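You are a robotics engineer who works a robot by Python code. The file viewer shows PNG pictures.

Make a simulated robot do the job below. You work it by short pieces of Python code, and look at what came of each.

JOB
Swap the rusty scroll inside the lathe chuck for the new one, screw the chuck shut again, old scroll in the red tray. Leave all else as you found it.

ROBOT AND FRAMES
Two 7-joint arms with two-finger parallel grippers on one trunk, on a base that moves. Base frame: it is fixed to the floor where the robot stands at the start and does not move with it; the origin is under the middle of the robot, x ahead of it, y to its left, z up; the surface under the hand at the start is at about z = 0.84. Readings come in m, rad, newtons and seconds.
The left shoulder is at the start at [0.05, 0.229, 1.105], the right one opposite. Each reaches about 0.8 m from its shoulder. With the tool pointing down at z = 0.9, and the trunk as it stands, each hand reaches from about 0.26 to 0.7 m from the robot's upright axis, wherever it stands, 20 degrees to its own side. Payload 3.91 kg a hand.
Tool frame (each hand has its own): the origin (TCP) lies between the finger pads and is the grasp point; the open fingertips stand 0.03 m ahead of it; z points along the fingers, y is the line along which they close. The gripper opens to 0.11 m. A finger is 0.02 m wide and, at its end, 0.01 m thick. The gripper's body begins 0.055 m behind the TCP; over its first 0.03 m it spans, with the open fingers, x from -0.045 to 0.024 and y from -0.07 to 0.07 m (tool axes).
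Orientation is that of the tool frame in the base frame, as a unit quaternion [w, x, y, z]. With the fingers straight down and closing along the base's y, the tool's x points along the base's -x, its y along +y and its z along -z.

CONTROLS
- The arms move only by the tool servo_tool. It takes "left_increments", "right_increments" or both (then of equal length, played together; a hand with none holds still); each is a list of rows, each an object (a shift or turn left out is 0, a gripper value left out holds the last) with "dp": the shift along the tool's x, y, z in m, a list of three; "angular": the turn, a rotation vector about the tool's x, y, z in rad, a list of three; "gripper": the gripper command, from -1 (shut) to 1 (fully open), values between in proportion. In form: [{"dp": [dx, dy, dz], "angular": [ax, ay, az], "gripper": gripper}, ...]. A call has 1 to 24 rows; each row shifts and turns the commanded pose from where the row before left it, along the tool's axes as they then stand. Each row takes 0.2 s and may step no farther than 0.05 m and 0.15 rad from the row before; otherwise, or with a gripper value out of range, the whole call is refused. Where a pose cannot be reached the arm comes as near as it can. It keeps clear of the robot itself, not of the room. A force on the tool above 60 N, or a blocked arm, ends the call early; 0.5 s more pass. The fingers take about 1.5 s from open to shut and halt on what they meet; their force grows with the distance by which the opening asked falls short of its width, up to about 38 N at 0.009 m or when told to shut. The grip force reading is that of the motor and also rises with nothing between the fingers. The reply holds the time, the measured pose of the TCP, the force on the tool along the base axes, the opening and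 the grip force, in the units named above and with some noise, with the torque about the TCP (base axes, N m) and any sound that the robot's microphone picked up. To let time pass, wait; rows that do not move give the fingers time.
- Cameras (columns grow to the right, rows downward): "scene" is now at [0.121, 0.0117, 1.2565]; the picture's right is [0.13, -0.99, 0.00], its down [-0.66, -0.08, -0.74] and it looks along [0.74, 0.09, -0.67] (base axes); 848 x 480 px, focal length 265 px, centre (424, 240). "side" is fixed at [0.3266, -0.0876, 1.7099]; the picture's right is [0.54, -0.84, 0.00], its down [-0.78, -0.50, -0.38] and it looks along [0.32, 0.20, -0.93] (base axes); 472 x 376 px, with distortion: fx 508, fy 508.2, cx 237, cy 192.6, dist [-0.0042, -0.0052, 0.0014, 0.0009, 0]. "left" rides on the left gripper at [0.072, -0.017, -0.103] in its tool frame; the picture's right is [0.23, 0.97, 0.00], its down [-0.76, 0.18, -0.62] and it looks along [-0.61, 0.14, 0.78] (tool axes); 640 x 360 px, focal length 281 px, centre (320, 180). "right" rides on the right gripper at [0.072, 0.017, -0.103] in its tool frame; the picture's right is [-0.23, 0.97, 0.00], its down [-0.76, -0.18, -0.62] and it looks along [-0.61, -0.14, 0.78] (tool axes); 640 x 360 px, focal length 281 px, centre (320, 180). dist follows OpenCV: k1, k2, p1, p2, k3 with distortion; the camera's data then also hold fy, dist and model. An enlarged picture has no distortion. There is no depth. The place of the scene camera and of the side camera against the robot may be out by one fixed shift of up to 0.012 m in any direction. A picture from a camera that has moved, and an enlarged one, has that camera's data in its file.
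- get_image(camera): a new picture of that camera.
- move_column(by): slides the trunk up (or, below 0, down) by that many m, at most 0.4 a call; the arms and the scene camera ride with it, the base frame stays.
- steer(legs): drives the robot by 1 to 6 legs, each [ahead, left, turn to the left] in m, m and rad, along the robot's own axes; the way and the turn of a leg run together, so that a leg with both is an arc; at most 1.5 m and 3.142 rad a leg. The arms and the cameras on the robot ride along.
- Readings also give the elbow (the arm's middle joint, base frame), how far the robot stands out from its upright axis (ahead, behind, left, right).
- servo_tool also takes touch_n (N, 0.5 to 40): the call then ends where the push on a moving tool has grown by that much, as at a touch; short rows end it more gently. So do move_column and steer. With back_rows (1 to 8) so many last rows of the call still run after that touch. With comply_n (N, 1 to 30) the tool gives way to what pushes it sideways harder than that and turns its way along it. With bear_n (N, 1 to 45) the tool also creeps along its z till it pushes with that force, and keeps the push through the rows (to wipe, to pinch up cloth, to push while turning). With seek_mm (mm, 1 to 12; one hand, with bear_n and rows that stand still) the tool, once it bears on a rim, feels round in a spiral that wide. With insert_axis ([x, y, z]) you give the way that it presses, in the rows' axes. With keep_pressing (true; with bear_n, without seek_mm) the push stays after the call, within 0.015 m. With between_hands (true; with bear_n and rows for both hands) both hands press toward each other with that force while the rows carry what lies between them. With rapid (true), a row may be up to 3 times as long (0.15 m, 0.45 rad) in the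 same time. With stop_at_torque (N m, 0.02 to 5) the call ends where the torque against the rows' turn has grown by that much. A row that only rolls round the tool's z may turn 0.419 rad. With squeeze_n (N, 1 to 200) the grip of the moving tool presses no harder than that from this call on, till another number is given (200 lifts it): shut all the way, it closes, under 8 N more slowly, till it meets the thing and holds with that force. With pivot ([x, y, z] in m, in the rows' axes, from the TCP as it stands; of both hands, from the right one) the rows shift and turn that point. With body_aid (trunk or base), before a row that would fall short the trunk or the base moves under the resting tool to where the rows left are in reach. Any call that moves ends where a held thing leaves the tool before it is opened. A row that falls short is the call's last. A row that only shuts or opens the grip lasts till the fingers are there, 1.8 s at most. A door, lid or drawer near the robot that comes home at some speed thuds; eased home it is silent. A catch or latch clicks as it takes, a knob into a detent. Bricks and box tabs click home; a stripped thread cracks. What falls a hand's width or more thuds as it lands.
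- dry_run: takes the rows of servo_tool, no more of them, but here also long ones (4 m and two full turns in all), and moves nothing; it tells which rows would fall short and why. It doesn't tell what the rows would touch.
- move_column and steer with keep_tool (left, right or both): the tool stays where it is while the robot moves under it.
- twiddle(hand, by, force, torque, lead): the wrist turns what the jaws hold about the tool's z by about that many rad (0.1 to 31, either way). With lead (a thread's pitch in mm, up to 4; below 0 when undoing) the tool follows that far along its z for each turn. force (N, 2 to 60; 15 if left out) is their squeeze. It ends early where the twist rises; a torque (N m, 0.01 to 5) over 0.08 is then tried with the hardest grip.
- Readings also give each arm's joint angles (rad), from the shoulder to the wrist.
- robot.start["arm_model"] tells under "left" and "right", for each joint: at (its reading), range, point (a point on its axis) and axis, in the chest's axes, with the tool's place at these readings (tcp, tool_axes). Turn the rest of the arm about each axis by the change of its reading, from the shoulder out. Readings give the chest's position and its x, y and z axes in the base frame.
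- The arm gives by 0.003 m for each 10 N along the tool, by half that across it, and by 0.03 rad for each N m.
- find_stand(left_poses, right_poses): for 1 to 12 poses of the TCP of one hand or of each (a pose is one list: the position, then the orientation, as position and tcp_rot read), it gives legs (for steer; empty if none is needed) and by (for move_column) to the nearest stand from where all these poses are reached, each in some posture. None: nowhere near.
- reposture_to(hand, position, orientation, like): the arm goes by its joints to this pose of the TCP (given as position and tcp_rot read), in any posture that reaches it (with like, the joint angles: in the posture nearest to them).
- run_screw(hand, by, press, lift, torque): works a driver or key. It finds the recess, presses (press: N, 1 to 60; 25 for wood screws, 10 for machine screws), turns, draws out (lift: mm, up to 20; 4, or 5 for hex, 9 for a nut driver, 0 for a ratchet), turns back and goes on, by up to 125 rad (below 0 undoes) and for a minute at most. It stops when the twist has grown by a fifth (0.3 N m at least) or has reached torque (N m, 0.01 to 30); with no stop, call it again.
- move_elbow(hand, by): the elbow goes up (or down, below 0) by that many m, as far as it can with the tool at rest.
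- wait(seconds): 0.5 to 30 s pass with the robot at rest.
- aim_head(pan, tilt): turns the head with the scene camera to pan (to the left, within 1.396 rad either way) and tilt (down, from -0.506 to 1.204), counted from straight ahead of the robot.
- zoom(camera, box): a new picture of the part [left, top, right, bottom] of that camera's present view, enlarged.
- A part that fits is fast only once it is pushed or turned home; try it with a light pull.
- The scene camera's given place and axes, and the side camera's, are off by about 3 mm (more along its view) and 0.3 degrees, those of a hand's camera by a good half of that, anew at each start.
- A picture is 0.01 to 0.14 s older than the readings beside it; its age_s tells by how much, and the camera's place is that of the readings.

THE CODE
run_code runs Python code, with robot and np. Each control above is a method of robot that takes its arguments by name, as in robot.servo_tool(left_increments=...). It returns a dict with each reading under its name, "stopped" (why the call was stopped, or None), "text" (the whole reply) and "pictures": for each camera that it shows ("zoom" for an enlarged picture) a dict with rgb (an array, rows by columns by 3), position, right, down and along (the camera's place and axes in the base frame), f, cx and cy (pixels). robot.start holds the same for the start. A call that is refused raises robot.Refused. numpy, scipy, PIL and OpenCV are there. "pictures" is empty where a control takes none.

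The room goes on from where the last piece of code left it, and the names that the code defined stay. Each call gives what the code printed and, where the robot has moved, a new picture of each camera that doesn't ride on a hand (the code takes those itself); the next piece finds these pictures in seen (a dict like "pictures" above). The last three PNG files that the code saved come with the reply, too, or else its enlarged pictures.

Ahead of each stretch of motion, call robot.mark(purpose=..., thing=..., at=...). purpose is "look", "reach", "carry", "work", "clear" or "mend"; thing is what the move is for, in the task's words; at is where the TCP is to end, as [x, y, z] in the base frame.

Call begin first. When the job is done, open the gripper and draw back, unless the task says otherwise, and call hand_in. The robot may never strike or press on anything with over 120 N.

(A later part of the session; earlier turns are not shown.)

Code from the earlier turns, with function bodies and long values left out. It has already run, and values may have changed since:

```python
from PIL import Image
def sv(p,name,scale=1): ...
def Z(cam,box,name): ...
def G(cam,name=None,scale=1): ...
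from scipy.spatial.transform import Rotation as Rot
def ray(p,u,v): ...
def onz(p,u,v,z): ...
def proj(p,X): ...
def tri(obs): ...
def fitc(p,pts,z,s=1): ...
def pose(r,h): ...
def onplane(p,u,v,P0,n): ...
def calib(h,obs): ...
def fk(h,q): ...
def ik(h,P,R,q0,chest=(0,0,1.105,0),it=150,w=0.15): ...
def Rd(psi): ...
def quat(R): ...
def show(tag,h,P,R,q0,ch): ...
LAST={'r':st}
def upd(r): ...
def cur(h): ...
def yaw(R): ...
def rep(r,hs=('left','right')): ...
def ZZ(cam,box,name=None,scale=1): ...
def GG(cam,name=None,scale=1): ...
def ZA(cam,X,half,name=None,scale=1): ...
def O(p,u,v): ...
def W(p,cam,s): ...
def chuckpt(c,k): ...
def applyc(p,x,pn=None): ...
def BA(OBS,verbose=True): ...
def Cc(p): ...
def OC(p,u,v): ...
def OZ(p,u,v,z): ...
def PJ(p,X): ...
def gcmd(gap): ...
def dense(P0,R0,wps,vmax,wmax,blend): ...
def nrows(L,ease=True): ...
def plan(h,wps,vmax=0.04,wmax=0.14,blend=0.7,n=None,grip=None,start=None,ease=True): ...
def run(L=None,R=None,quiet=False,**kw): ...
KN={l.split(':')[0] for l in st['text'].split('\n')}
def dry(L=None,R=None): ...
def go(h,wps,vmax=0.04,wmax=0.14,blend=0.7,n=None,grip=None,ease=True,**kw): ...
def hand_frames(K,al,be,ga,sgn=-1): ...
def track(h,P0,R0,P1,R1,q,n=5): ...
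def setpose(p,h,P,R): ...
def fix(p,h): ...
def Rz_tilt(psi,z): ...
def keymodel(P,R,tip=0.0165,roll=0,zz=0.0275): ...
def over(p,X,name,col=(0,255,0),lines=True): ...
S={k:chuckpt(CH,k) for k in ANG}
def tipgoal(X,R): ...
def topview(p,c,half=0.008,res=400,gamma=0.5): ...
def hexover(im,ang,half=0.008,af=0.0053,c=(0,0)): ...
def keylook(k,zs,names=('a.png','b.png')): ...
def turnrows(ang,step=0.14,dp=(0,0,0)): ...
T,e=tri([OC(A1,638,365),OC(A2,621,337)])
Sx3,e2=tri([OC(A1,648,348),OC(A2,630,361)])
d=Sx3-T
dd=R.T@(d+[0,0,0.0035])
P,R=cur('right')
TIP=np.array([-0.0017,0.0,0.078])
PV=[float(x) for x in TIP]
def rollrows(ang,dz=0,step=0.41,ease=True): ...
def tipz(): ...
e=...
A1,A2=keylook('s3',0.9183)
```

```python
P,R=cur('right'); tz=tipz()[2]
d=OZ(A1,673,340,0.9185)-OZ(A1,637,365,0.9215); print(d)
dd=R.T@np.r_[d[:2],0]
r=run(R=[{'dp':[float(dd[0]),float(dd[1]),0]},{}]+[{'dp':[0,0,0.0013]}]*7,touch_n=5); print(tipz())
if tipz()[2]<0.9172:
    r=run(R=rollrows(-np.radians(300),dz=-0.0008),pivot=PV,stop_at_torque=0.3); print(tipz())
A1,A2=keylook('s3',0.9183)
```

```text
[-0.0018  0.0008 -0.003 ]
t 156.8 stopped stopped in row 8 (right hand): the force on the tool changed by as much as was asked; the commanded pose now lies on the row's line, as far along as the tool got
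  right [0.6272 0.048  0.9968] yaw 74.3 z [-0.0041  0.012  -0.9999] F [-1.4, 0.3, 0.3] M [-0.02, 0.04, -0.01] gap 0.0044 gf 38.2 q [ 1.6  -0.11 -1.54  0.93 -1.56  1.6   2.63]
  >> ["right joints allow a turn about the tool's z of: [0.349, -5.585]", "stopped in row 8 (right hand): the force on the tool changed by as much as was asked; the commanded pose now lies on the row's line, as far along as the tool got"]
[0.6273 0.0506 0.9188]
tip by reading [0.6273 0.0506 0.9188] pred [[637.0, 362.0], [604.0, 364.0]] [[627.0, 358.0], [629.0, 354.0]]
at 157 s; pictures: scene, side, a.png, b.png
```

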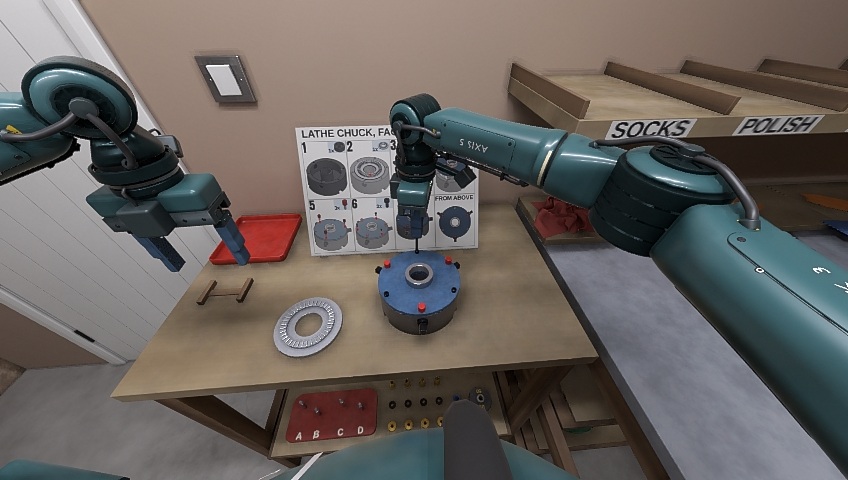

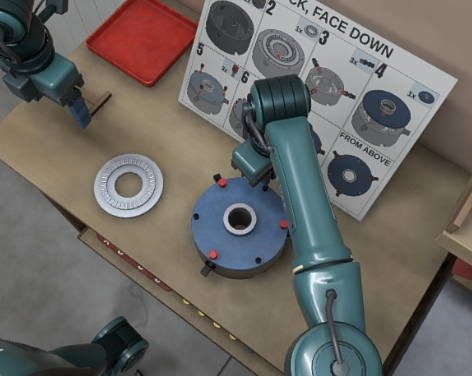

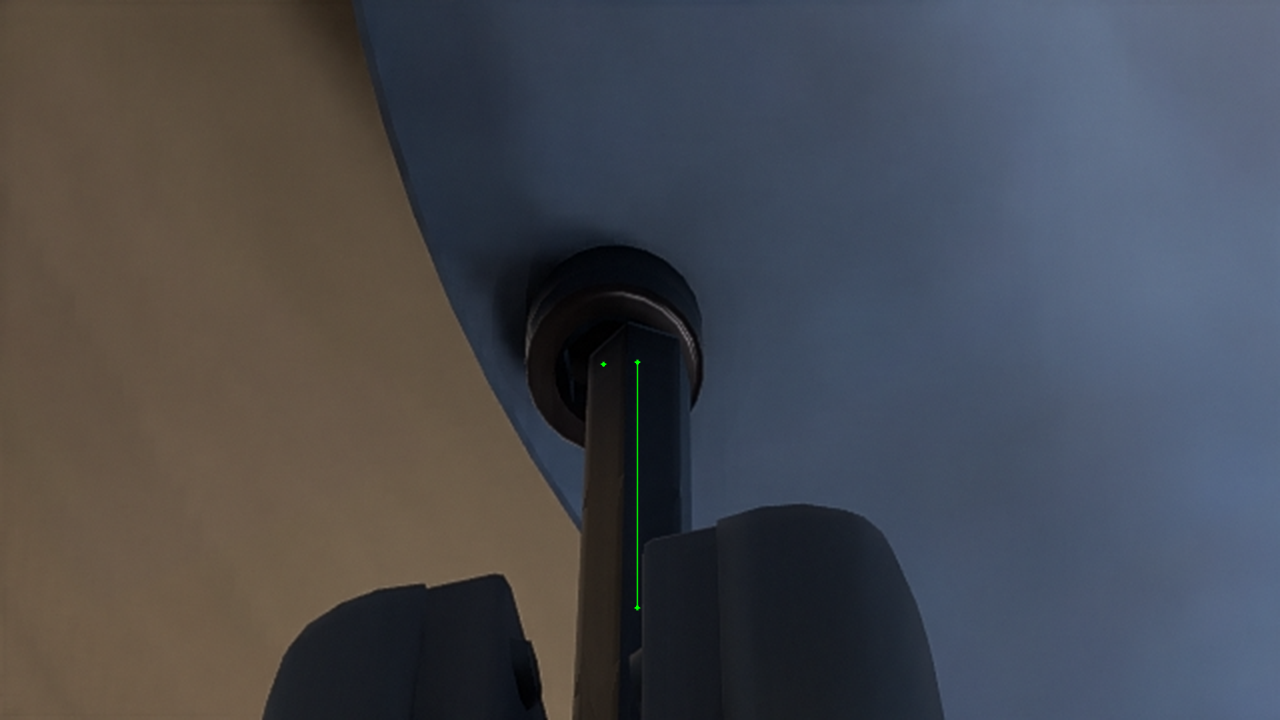

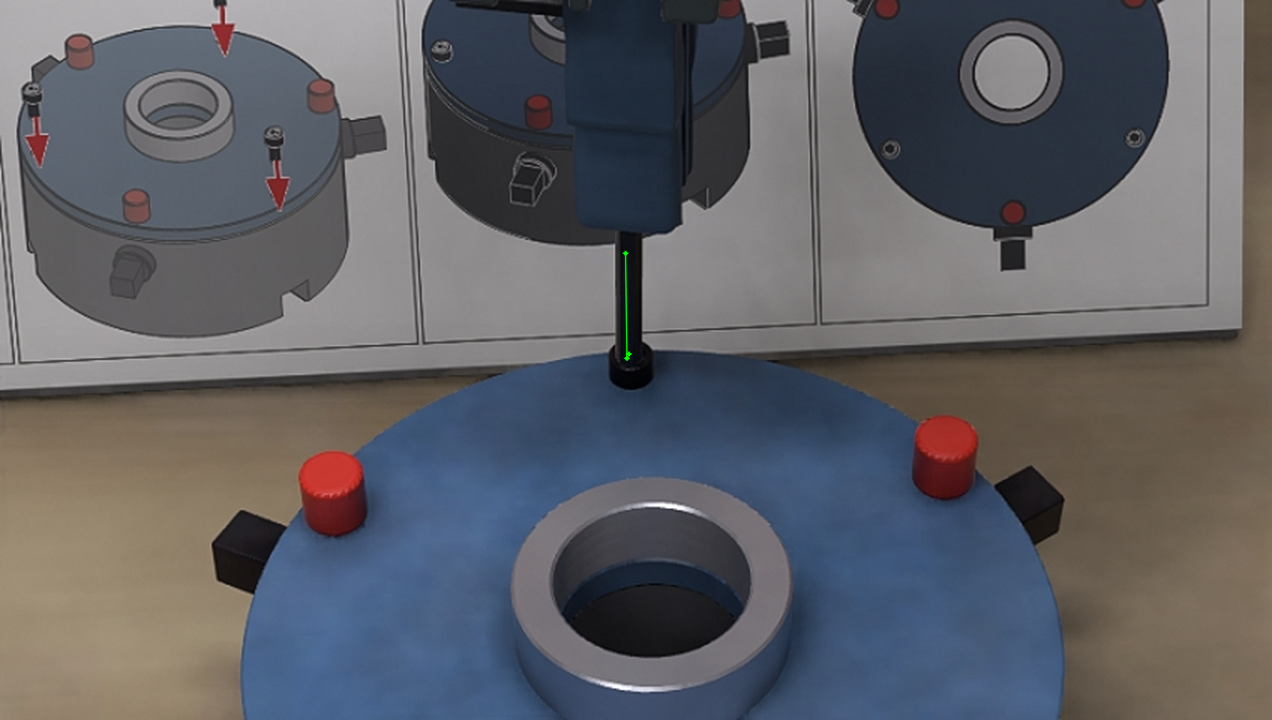

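```python
P0,R0=cur('right')
rr=plan('right',[(P0+[0,0,0.04],R0),([0.52,-0.06,1.06],Rd(120)),([0.40,-0.19,1.06],Rd(165))],vmax=0.04)
g=np.r_[S['s1'][:2],0.9435+0.016]
rl=[{}]*3+plan('left',[(g+[0,0.02,0.04],Rd(105)),(g,Rd(100))],vmax=0.04,grip=0.024)
n=max(len(rl),len(rr)); rl+= [{}]*(n-len(rl)); rr+=[{}]*(n-len(rr)); print(n); tt=dry(rl,rr)
def llook(X,names=('a.png','b.png'),half=(40,36),extra=[]):
    P,R=cur('left'); A1=ZA('left',X,half[0],None,2); A2=ZA('scene',X,half[1],None,1.5)
    M=[P+np.array([[0,0,0.03],[0,0,0.03+max(P[2]-0.03-X[2],0)]])@R.T,np.array(X)[None]]+extra
    over(A1,M,names[0]); over(A2,M,names[1]); print('pred',PJ(A1,X).round(0).tolist(),PJ(A2,X).round(0).tolist(),'in tool',R.T@(X-P))
    return A1,A2
if 'every row' in tt:
    robot.mark(purpose='reach',thing='first cover screw',at=[float(x) for x in g-[0,0,0.016]])
    r=run(rl,rr)
    A1,A2=llook(S['s1'])
```

```text
16
dry: every row is in reach
t 160.6 stopped None
  left [0.524  0.1152 0.9593] yaw 100.0 z [-0.0013 -0.0015 -1.    ] F [-0.8, -1.1, 0.6] M [0.0, 0.0, 0.04] gap 0.0241 gf 0.1 q [ 1.41  0.63 -1.44  1.95 -1.68  1.66  0.17]
  right [ 0.3982 -0.1907  1.0587] yaw 164.6 z [ 0.0022  0.0017 -1.    ] F [-1.0, -0.1, -0.2] M [0.0, 0.02, -0.02] gap 0.0044 gf 37.4 q [ 1.61  0.99 -1.32  2.15 -1.39  1.79  1.2 ]
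  >> ["left joints allow a turn about the tool's z of: [3.142, -2.793]", "right joints allow a turn about the tool's z of: [1.745, -4.189]"]
pred [[628.0, 371.0]] [[622.0, 359.0]] in tool [-0.003  -0.0015  0.041 ]
at 161 s; pictures: scene, side, a.png, b.png
```

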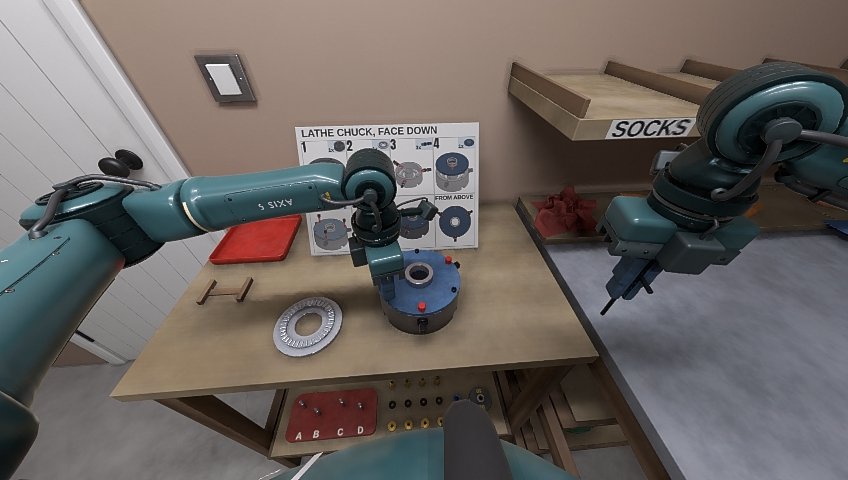

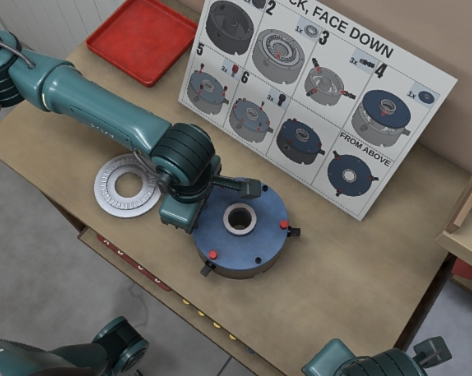

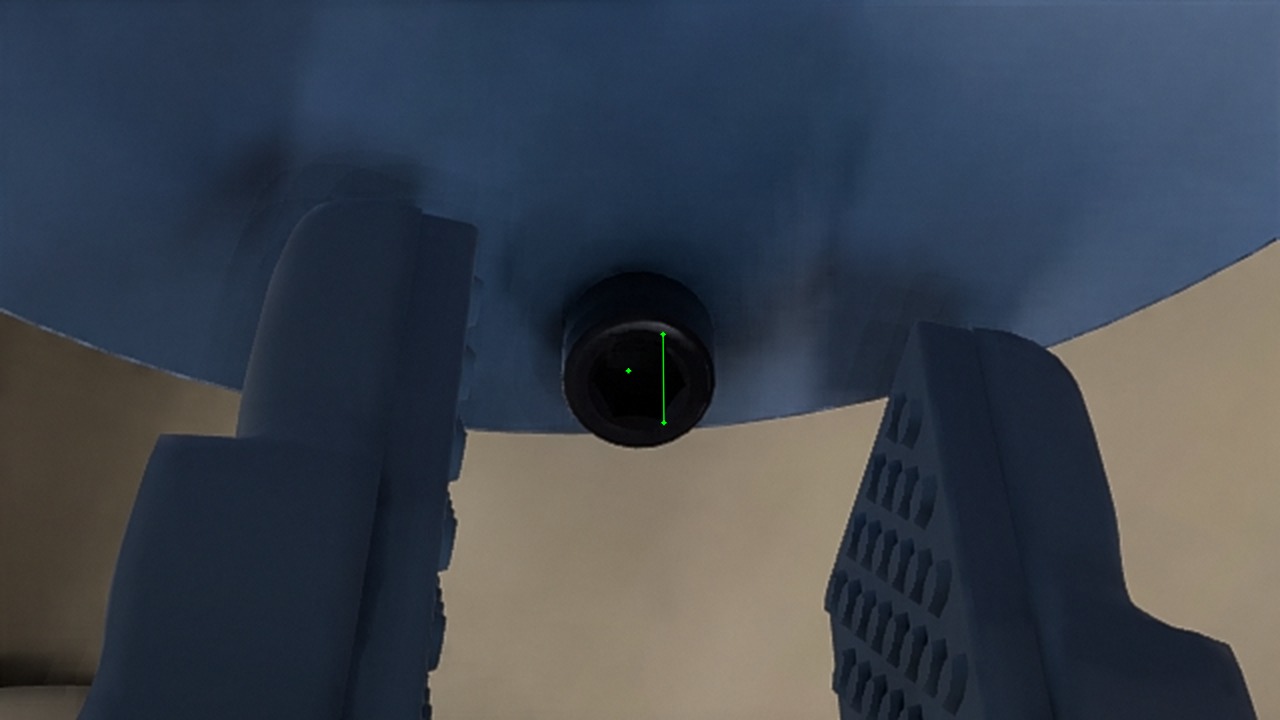

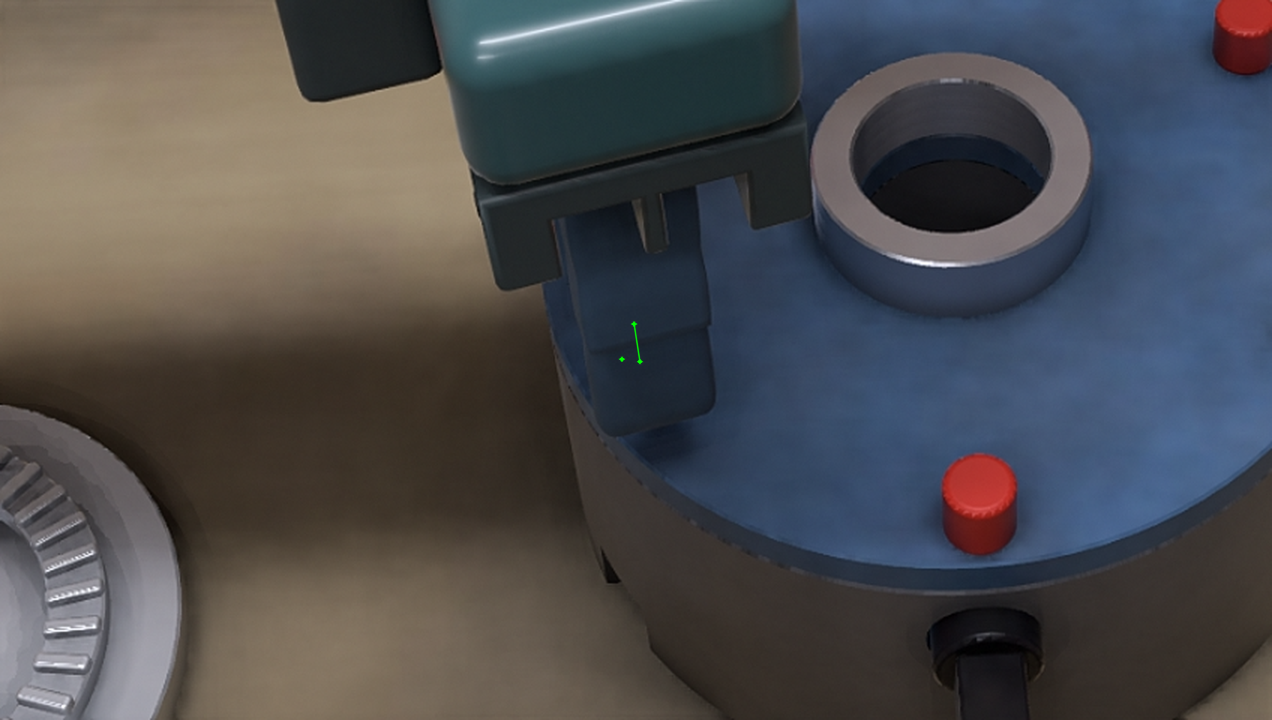

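```python
CMD={h:[*cur(h),1] for h in('left','right')}
def compose(P,R,rows,pivot=None):
    P=np.array(P); pv=np.zeros(3) if pivot is None else np.array(pivot); P=P+R@pv
    for w in rows:
        P=P+R@np.array(w.get('dp',[0,0,0])); R=R@Rot.from_rotvec(w.get('angular',[0,0,0])).as_matrix()
    return P-R@pv,R
def resetcmd(h): CMD[h]=[*cur(h),1]
_run=run
def run(L=None,R=None,quiet=False,**kw):
    r=_run(L,R,quiet,**kw)
    for h,rows in(('left',L),('right',R)):
        if not rows: continue
        if r['stopped'] or any(k in kw for k in('bear_n','comply_n','seek_mm')): resetcmd(h); continue
        P,Rm=compose(CMD[h][0],CMD[h][1],rows,kw.get('pivot')); n=CMD[h][2]; Pm,Rr=cur(h)
        e=Pm-P; er=Rot.from_matrix(Rr@Rm.T).as_rotvec()
        if not quiet: print('   track err mm',np.round(e*1000,1),'mrad',np.round(er*1000,0),'n',n)
        moved=any(np.any(w.get('dp',0)) or np.any(w.get('angular',0)) for w in rows)
        if moved and np.linalg.norm(r[h+'_wrist_force'])<2.5:
            n=min(n+1,8); P=P+e/n; Rm=Rot.from_rotvec(er/n).as_matrix()@Rm
        CMD[h]=[P,Rm,n]
    return r
_plan=plan
def plan(h,wps,vmax=0.04,wmax=0.14,blend=0.7,n=None,grip=None,start=None,ease=True):
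    return _plan(h,wps,vmax,wmax,blend,n,grip,start if start is not None else (CMD[h][0],CMD[h][1]),ease)
X=OZ(A1,640,382,0.9187); print(X)
SL={'s1':X}
r=go('left',[(np.r_[X[:2],0.9437],Rd(100))],vmax=0.007,grip=0.019)
A1,A2=llook(np.r_[X[:2],0.9187])
```

```text
[0.5241 0.1186 0.9187]
t 161.7 stopped None
  left [0.5248 0.1192 0.9445] yaw 100.0 z [-0.0013 -0.0015 -1.    ] F [-0.6, 0.3, -0.8] M [0.03, -0.03, 0.01] gap 0.0194 gf 0.0 q [ 1.38  0.65 -1.45  1.95 -1.71  1.63  0.15]
  >> ["left joints allow a turn about the tool's z of: [3.142, -2.967]"]
   track err mm [0.7 0.6 0.8] mrad [-2.  1. -0.] n 1
pred [[634.0, 366.0]] [[621.0, 362.0]] in tool [0.0004 0.0008 0.0258]
at 162 s; pictures: scene, side, a.png, b.png
```

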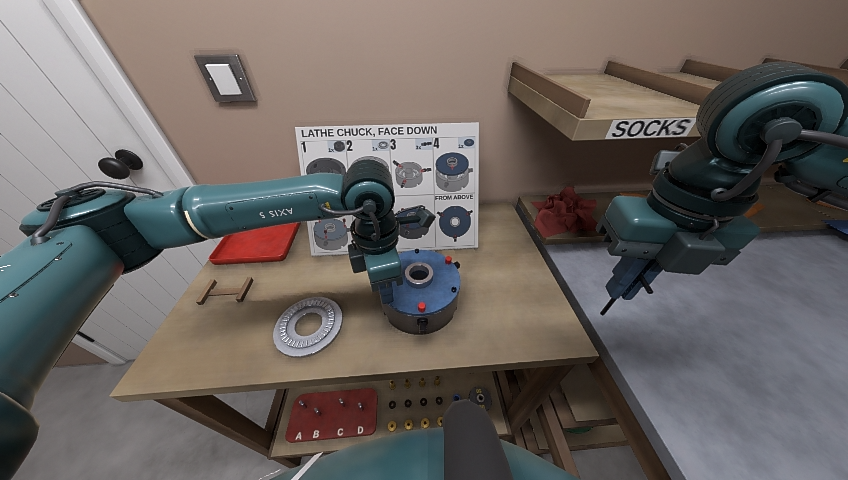

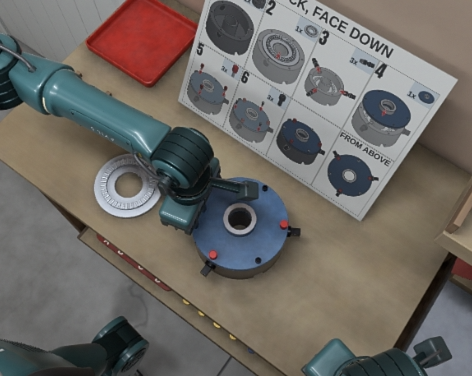

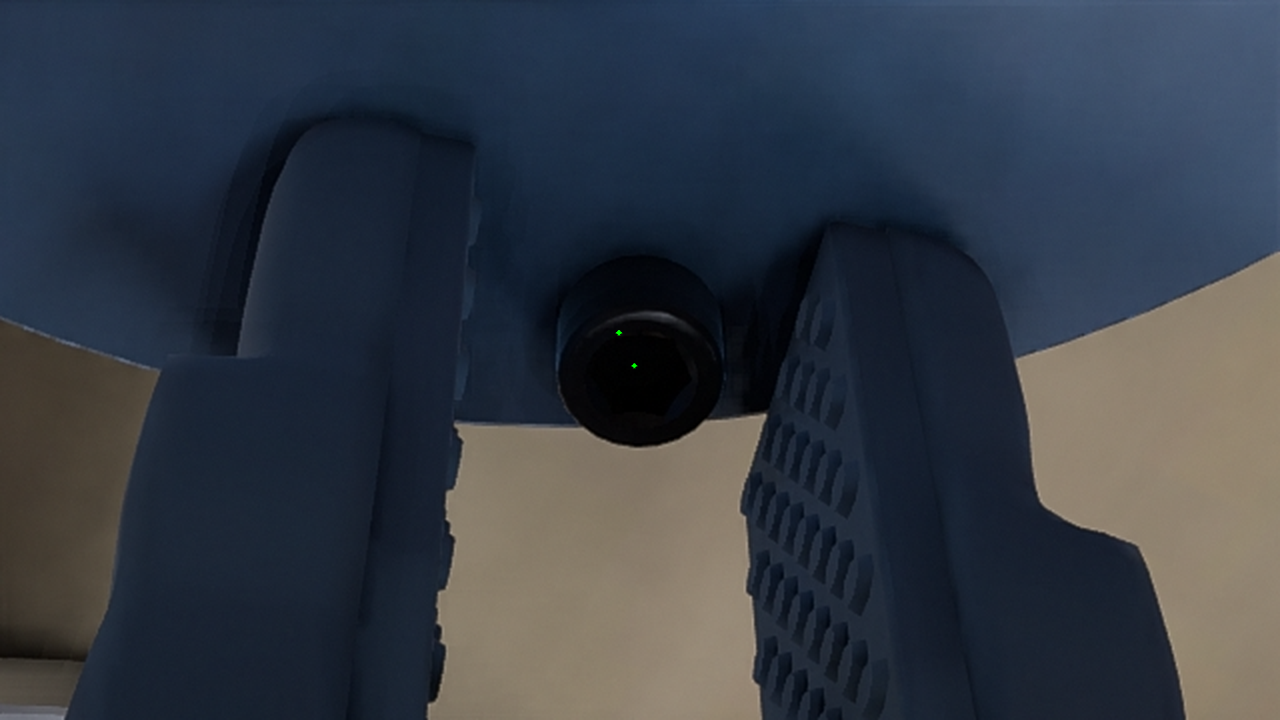

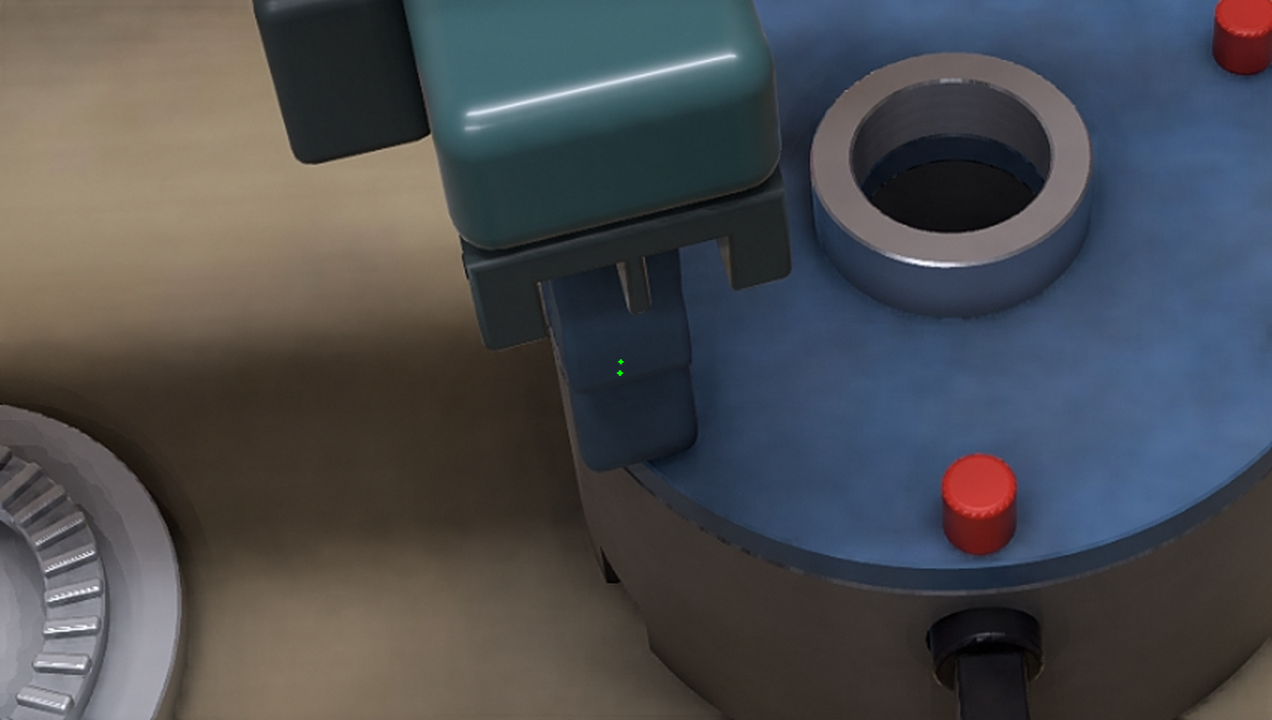

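```python
def extra(r): return [l for l in r['text'].split('\n') if l.split(':')[0] not in KN]
robot.mark(purpose='work',thing='first cover screw (unscrew)',at=[0.5245,0.1186,0.950])
t0=LAST['r']['t']
r=upd(robot.twiddle(hand='left',by=-31,lead=-1.0,force=15)); rep(r,['left']); print(extra(r),r['t']-t0); resetcmd('left')
A1,A2=llook(np.r_[X[:2],0.9237])
```

```text
t 231.1 stopped None
  left [0.5249 0.1184 0.946 ] yaw -109.3 z [ 0.0121  0.0037 -0.9999] F [0.1, 0.5, -0.2] M [0.01, -0.02, -0.04] gap 0.0169 gf 0.1 q [ 1.15  0.59 -1.18  1.96 -1.86  1.83  2.75]
['left_mean force: [-0.08, 0.18, 0.04]', 'right_mean force: [-0.2, 0.11, -0.21]', 'fingers rolled: -18.326', 'strokes: 7'] 69.4
pred [[631.0, 365.0]] [[624.0, 359.0]] in tool [-0.0003 -0.0011  0.0223]
at 231 s; pictures: scene, side, a.png, b.png
```

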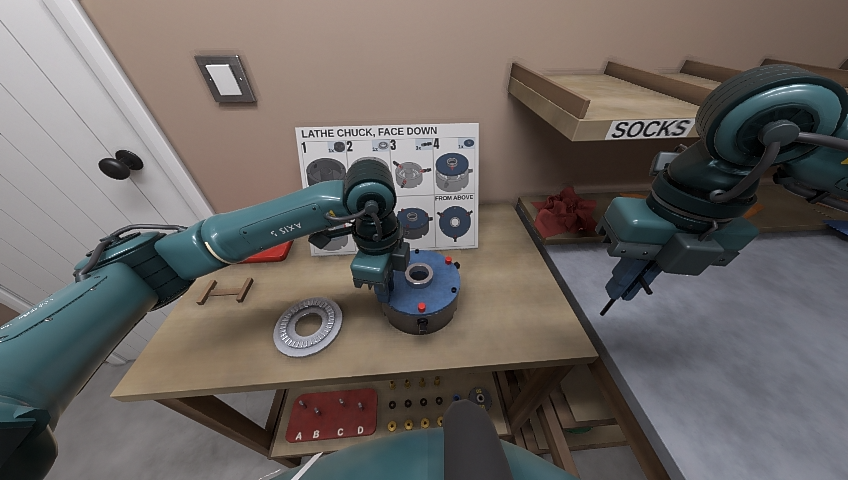

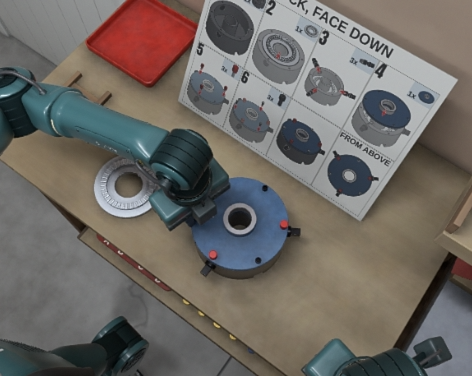

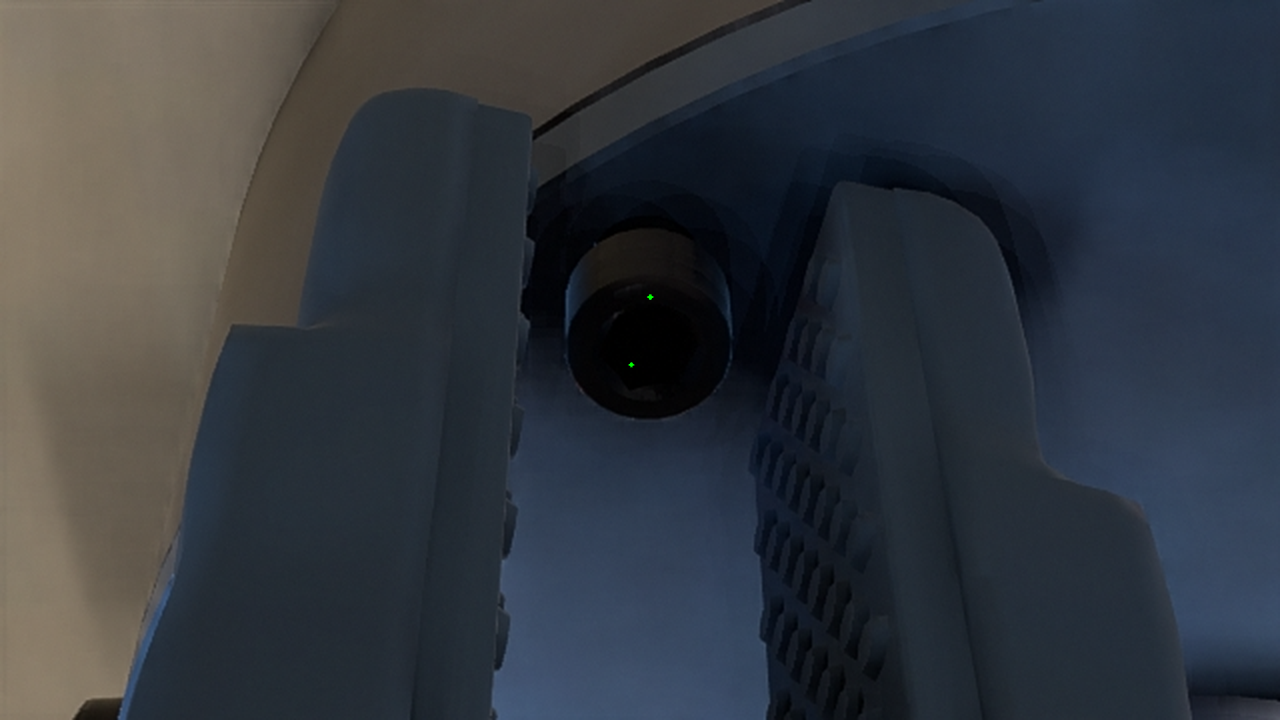

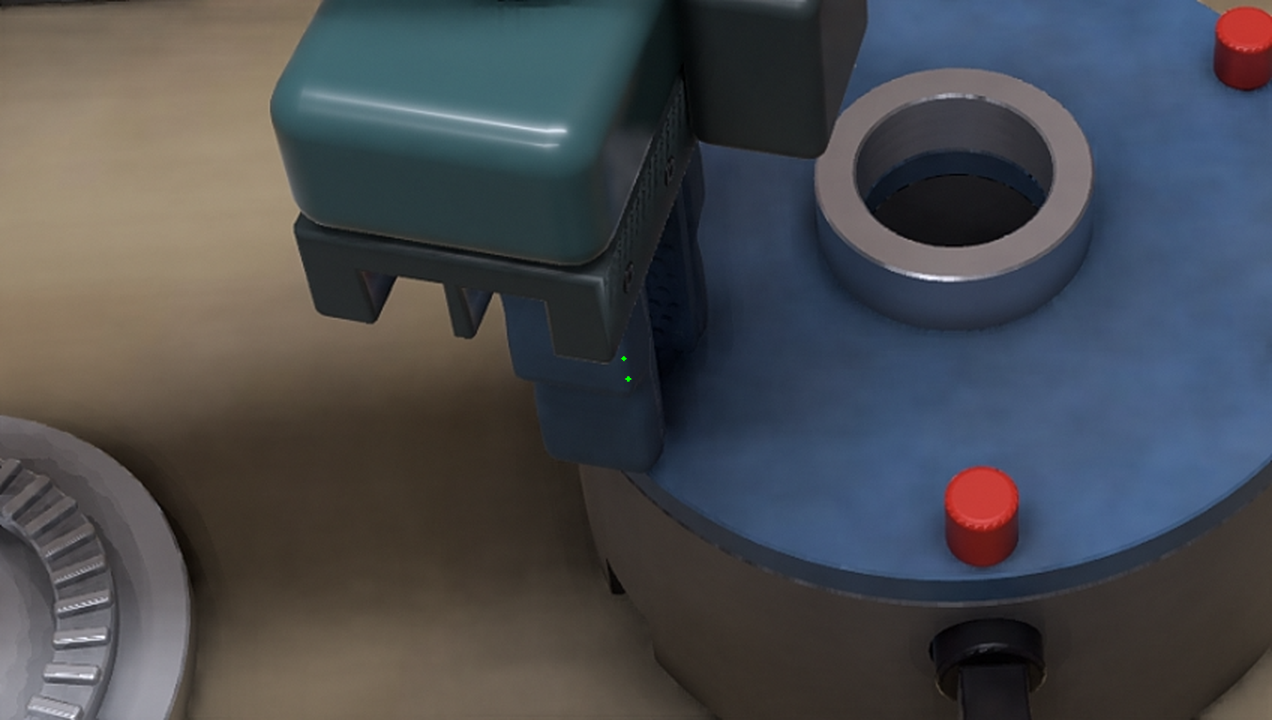

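```python
def zon(p,u,v,xy):
    o,d=ray(Cc(p),u/p['s'],v/p['s']); t=((np.array(xy)-o[:2])@d[:2])/(d[:2]@d[:2]); X=o+t*d; return X
print(zon(A1,648,350,(0.5246,0.1184)))
B=ZA('side',np.r_[X[:2],0.92],30,'a.png',2); print(PJ(B,[[0.5249,0.1184,0.9183],[0.5249,0.1184,0.9233]]))
def bright(p,name,g=0.5):
    im=Image.fromarray((255*(np.asarray(p['rgb'])/255.)**g).astype(np.uint8)); im.resize((int(im.width*p['s']),int(im.height*p['s'])),Image.LANCZOS).save(name)
bright(A1,'b.png')
```

```text
[0.525  0.1184 0.9218]
[[465.3095 365.4571]
 [462.4488 352.6216]]
at 231 s; pictures: a.png, b.png
```

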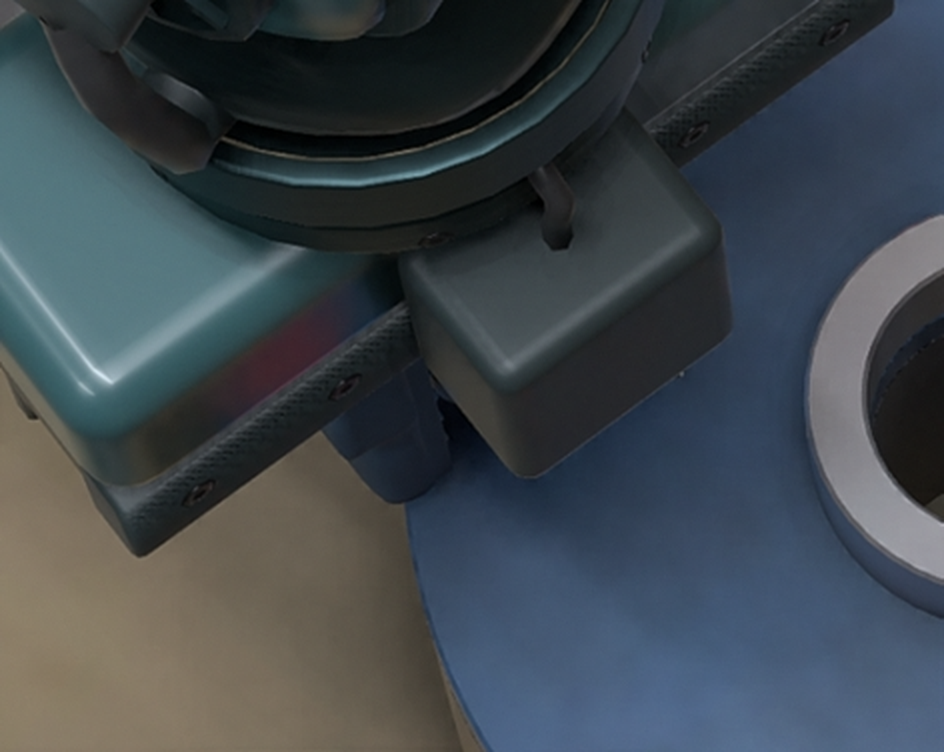

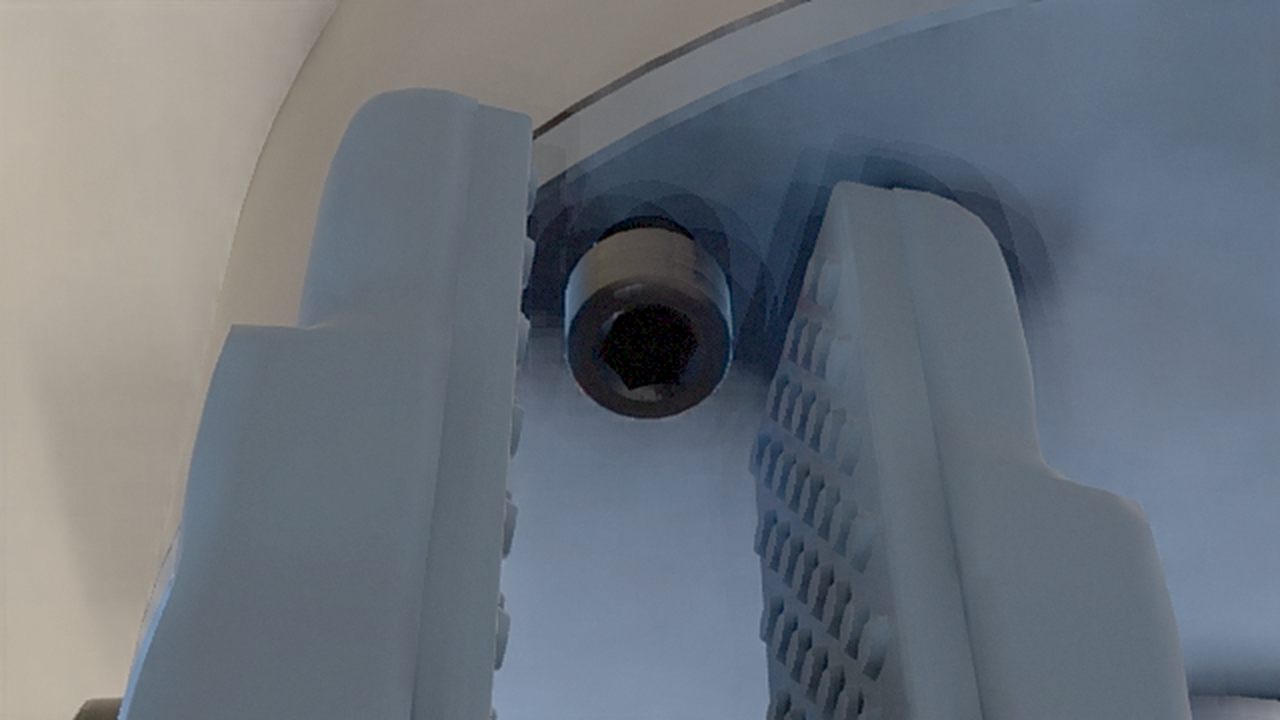

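```python
ST=5.15
def short(r,h='left'):
    P,R=pose(r,h); print('  t %.1f'%r['t'],r['stopped'],P,'yaw %.0f'%yaw(R),'F',r[h+'_wrist_force'],'Mz',r[h+'_moment'][2],'gap',r[h+'_finger_gap'],'q7',r[h+'_joint angles'][6],'q6',r[h+'_joint angles'][5],[l for l in extra(r) if 'allow' not in l and 'right_mean' not in l])
TURN={'s1':19.8,'s2':1.5,'s3':1.3}
def stroke(k,sg=-1,back=True,ang=ST,dzb=0,sq=12,dz_extra=0,**kw):
    pre=[]
    if back: pre=([{'gripper':gcmd(0.017)}] if LAST['r']['left_finger_gap']<0.014 else [])+rollrows(-sg*ang,dz=dzb)
    r=run(L=pre+[{'gripper':-1}],squeeze_n=sq,quiet=True); short(r)
    if r['stopped']: return r
    r=run(L=rollrows(sg*ang,dz=sg*ang/6.283*0.001+dz_extra),quiet=True,**kw); short(r)
    TURN[k]+=-sg*ang; print(k,'turns out %.2f'%(TURN[k]/6.283)); return r
r=stroke('s1',stop_at_torque=0.15,dzb=-0.0008)
print(LAST['r']['left_elbow'])
```

```text
>> ["left joints allow a turn about the tool's z of: [0.524, -5.411]"]
  t 235.1 None [0.5252 0.1177 0.949 ] yaw -44 F [0.8, 0.0, -0.6] Mz 0.0 gap 0.0086 q7 -2.346 q6 1.618 []
  >> ["left joints allow a turn about the tool's z of: [5.76, -0.175]"]
  t 238.3 None [0.5244 0.1187 0.9481] yaw -109 F [-0.8, -0.1, -0.6] Mz -0.04 gap 0.0085 q7 2.77 q6 1.791 []
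s1 turns out 3.97
[0.4941, 0.4083, 1.0825]
at 238 s; pictures: scene, side
```

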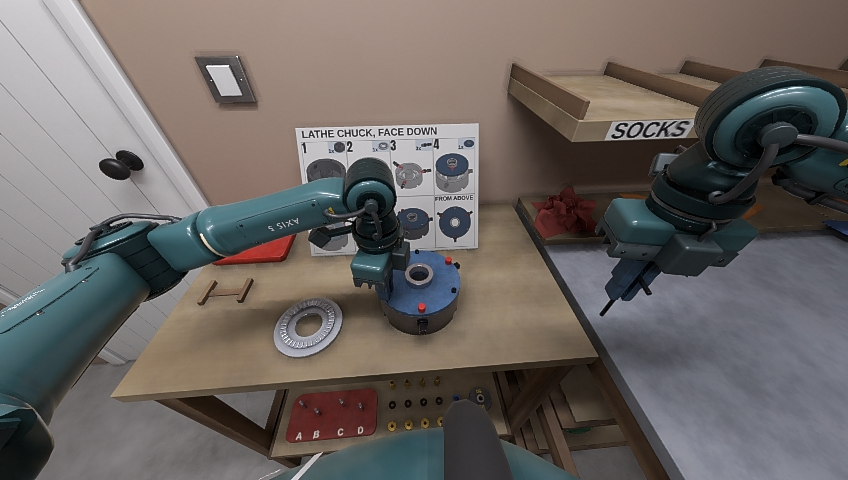

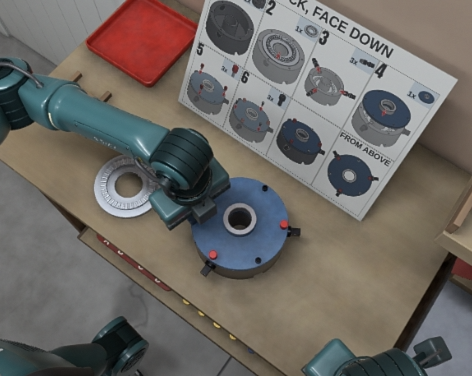

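```python
_run0=_run
def _run(L=None,R=None,quiet=False,**kw):
    if L and R:
        n=max(len(L),len(R)); L=L+[{}]*(n-len(L)); R=R+[{}]*(n-len(R))
    n=len(L or R); k=int(np.ceil(n/24)); m=int(np.ceil(n/k))
    for i in range(0,n,m):
        a={}
        if L: a['left_increments']=L[i:i+m]
        if R: a['right_increments']=R[i:i+m]
        r=upd(robot.servo_tool(**a,**kw))
        if r['stopped']: break
    if not quiet:
        rep(r,[h for h,x in(('left',L),('right',R)) if x]); ex=[l for l in extra(r) if 'allow' not in l and not l.startswith('stopped')]
        if ex: print('  >>',ex)
    return r
def stroke(k,sg=-1,back=ST,ang=ST,dzb=0,sq=12,dz_extra=0,**kw):
    pre=[]
    if back: pre=([{'gripper':gcmd(0.017)}] if LAST['r']['left_finger_gap']<0.014 else [])+rollrows(-sg*back,dz=dzb)
    r=run(L=pre+[{'gripper':-1}],squeeze_n=sq,quiet=True); short(r)
    if r['stopped']: return r
    r=run(L=rollrows(sg*ang,dz=sg*ang/6.283*0.001+dz_extra),quiet=True,**kw); short(r)
    TURN[k]+=-sg*ang; print(k,'turns out %.2f'%(TURN[k]/6.283)); return r
def pulltest(dz=0.0025):
    r=run(L=[{'dp':[0,0,-dz/2]}]*2+[{}]*2,quiet=True); short(r); return r
r=stroke('s1',back=5.35,stop_at_torque=0.15,dzb=0.0006)
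if not r['stopped']: r=stroke('s1',stop_at_torque=0.15)
if not r['stopped']: r=pulltest()
A1,A2=llook(np.r_[X[:2],0.9243]); bright(A1,'a.png')
```

```text
t 242.9 None [0.5234 0.1196 0.9501] yaw -56 F [0.7, 0.5, 1.1] Mz 0.01 gap 0.0089 q7 -2.545 q6 1.606 []
  t 246.1 None [0.5237 0.1191 0.9508] yaw -121 F [1.2, 3.1, 0.6] Mz 0.01 gap 0.0088 q7 2.574 q6 1.784 []
s1 turns out 4.79
  t 250.4 None [0.5236 0.1177 0.9511] yaw -56 F [0.0, -0.4, -0.3] Mz -0.01 gap 0.0091 q7 -2.546 q6 1.606 []
  t 253.6 None [0.5233 0.1178 0.9523] yaw -121 F [1.8, 1.4, -0.2] Mz 0.0 gap 0.0091 q7 2.58 q6 1.784 []
s1 turns out 5.61
  t 254.5 None [0.5226 0.1176 0.9551] yaw -121 F [0.2, 0.7, -1.0] Mz -0.01 gap 0.0091 q7 2.576 q6 1.787 ['left_mean force: [-0.21, 0.1, -0.04]']
pred [[635.0, 371.0]] [[623.0, 365.0]] in tool [0.0014 0.0007 0.0308]
at 255 s; pictures: scene, side, b.png, a.png
```

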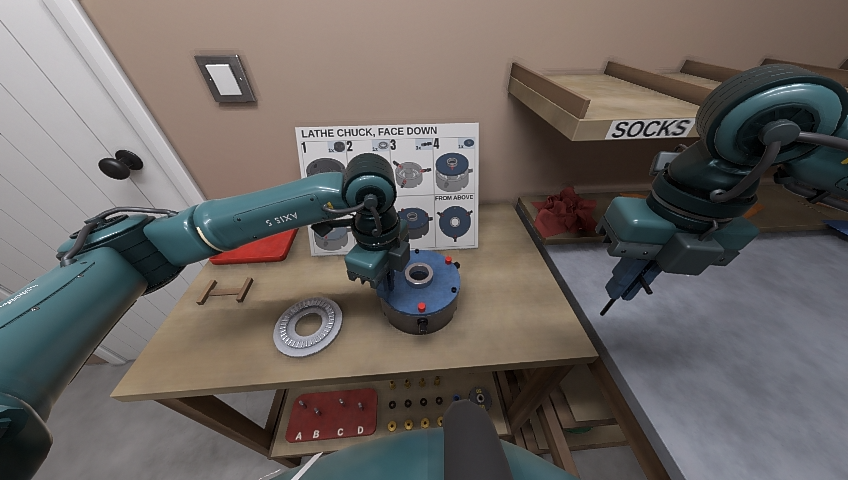

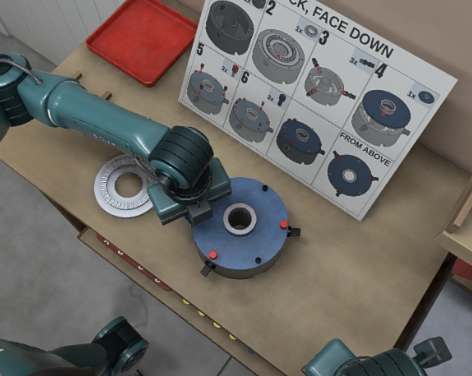

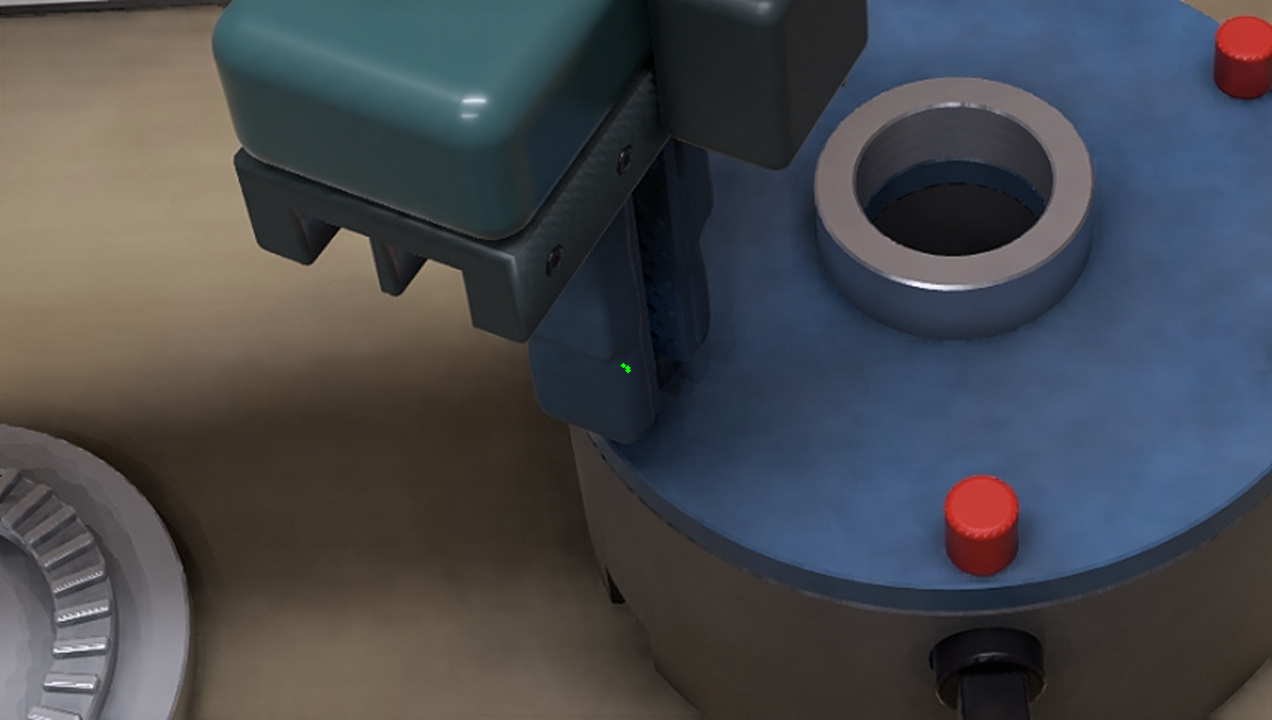

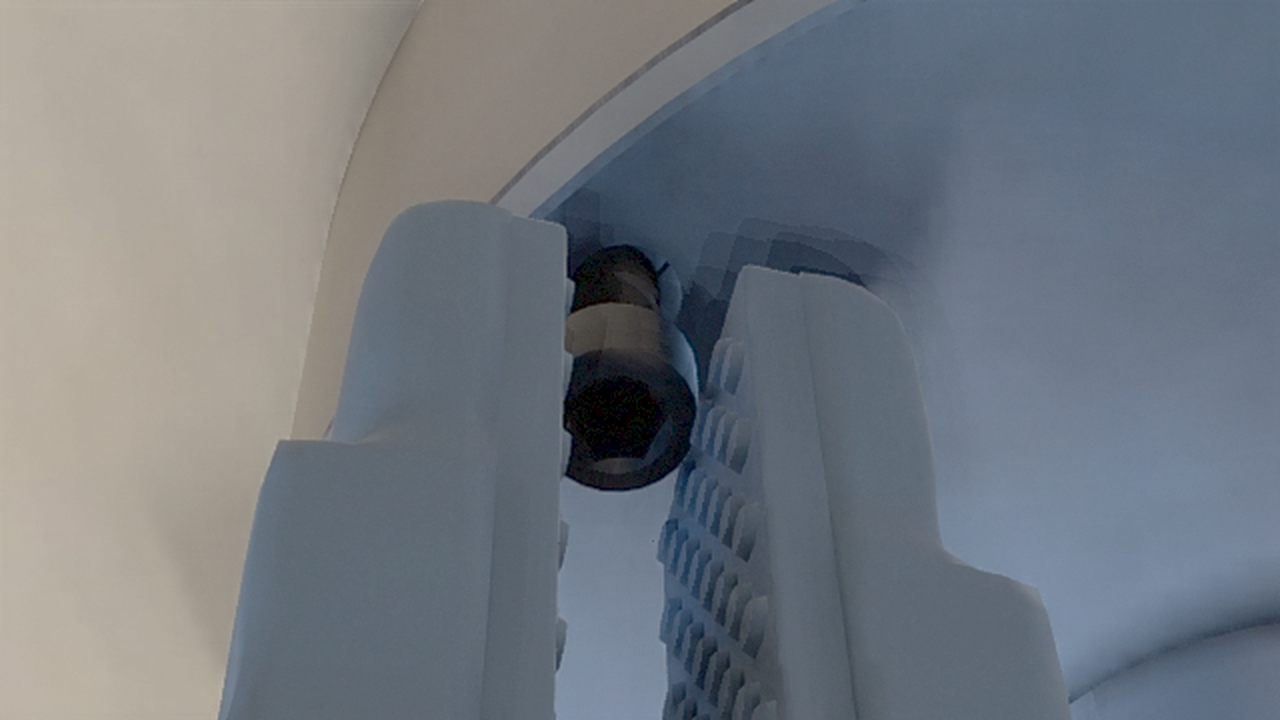

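```python
robot.mark(purpose='clear',thing='first cover screw (left loose in its hole)',at=[0.523,0.118,0.975])
P,R=CMD['left'][:2]
dd=R.T@np.array([0.001,0.0006,-0.0025])
r=run(L=[{'dp':[float(x) for x in dd]},{},{'gripper':gcmd(0.022)}],quiet=True); short(r)
A1,A2=llook(np.r_[X[:2],0.924]); bright(A1,'c.png')
P,R=CMD['left'][:2]
g=np.r_[0.5168,-0.0061,0.9435+0.016]
robot.mark(purpose='reach',thing='second cover screw',at=[float(x) for x in g-[0,0,0.016]])
# q7 goes from +2.58 to about -2.55 on the way
rows=plan('left',[(P+[0,0,0.025],R),(g+[0,0,0.012],R),(g,R)],vmax=0.015); print(len(rows))
def addroll(rows,ang,i0=0,i1=None):
    "superpose a roll about the tool's z on rows that don't turn"
    i1=i1 or len(rows); n=i1-i0; v=np.ones(n); v[[0,-1]]=0.55; v*=ang/v.sum(); out=[]; acc=0
    for i,w in enumerate(rows):
        w=dict(w); a=v[i-i0] if i0<=i<i1 else 0
        w['dp']=[float(x) for x in Rot.from_rotvec([0,0,-acc]).apply(w.get('dp',[0,0,0]))]; w['angular']=[0,0,float(a)]; acc+=a; out.append(w)
    return out
rows=addroll(rows,5.0,2); print([round(w['angular'][2],2) for w in rows])
try: dry(rows)
except robot.Refused as e: print(e)
```

```text
t 255.4 None [0.5249 0.1198 0.952 ] yaw -121 F [-0.1, -1.0, 0.1] Mz 0.0 gap 0.0219 q7 2.567 q6 1.78 ['left_mean force: [-0.26, -0.29, -0.14]']
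pred [[631.0, 366.0]] [[624.0, 357.0]] in tool [-0.0018 -0.0002  0.028 ]
13
[0.0, 0.0, 0.27, 0.5, 0.5, 0.5, 0.5, 0.5, 0.5, 0.5, 0.5, 0.5, 0.27]
dry: every row is in reach
at 255 s; pictures: scene, side, a.png, b.png, c.png
```

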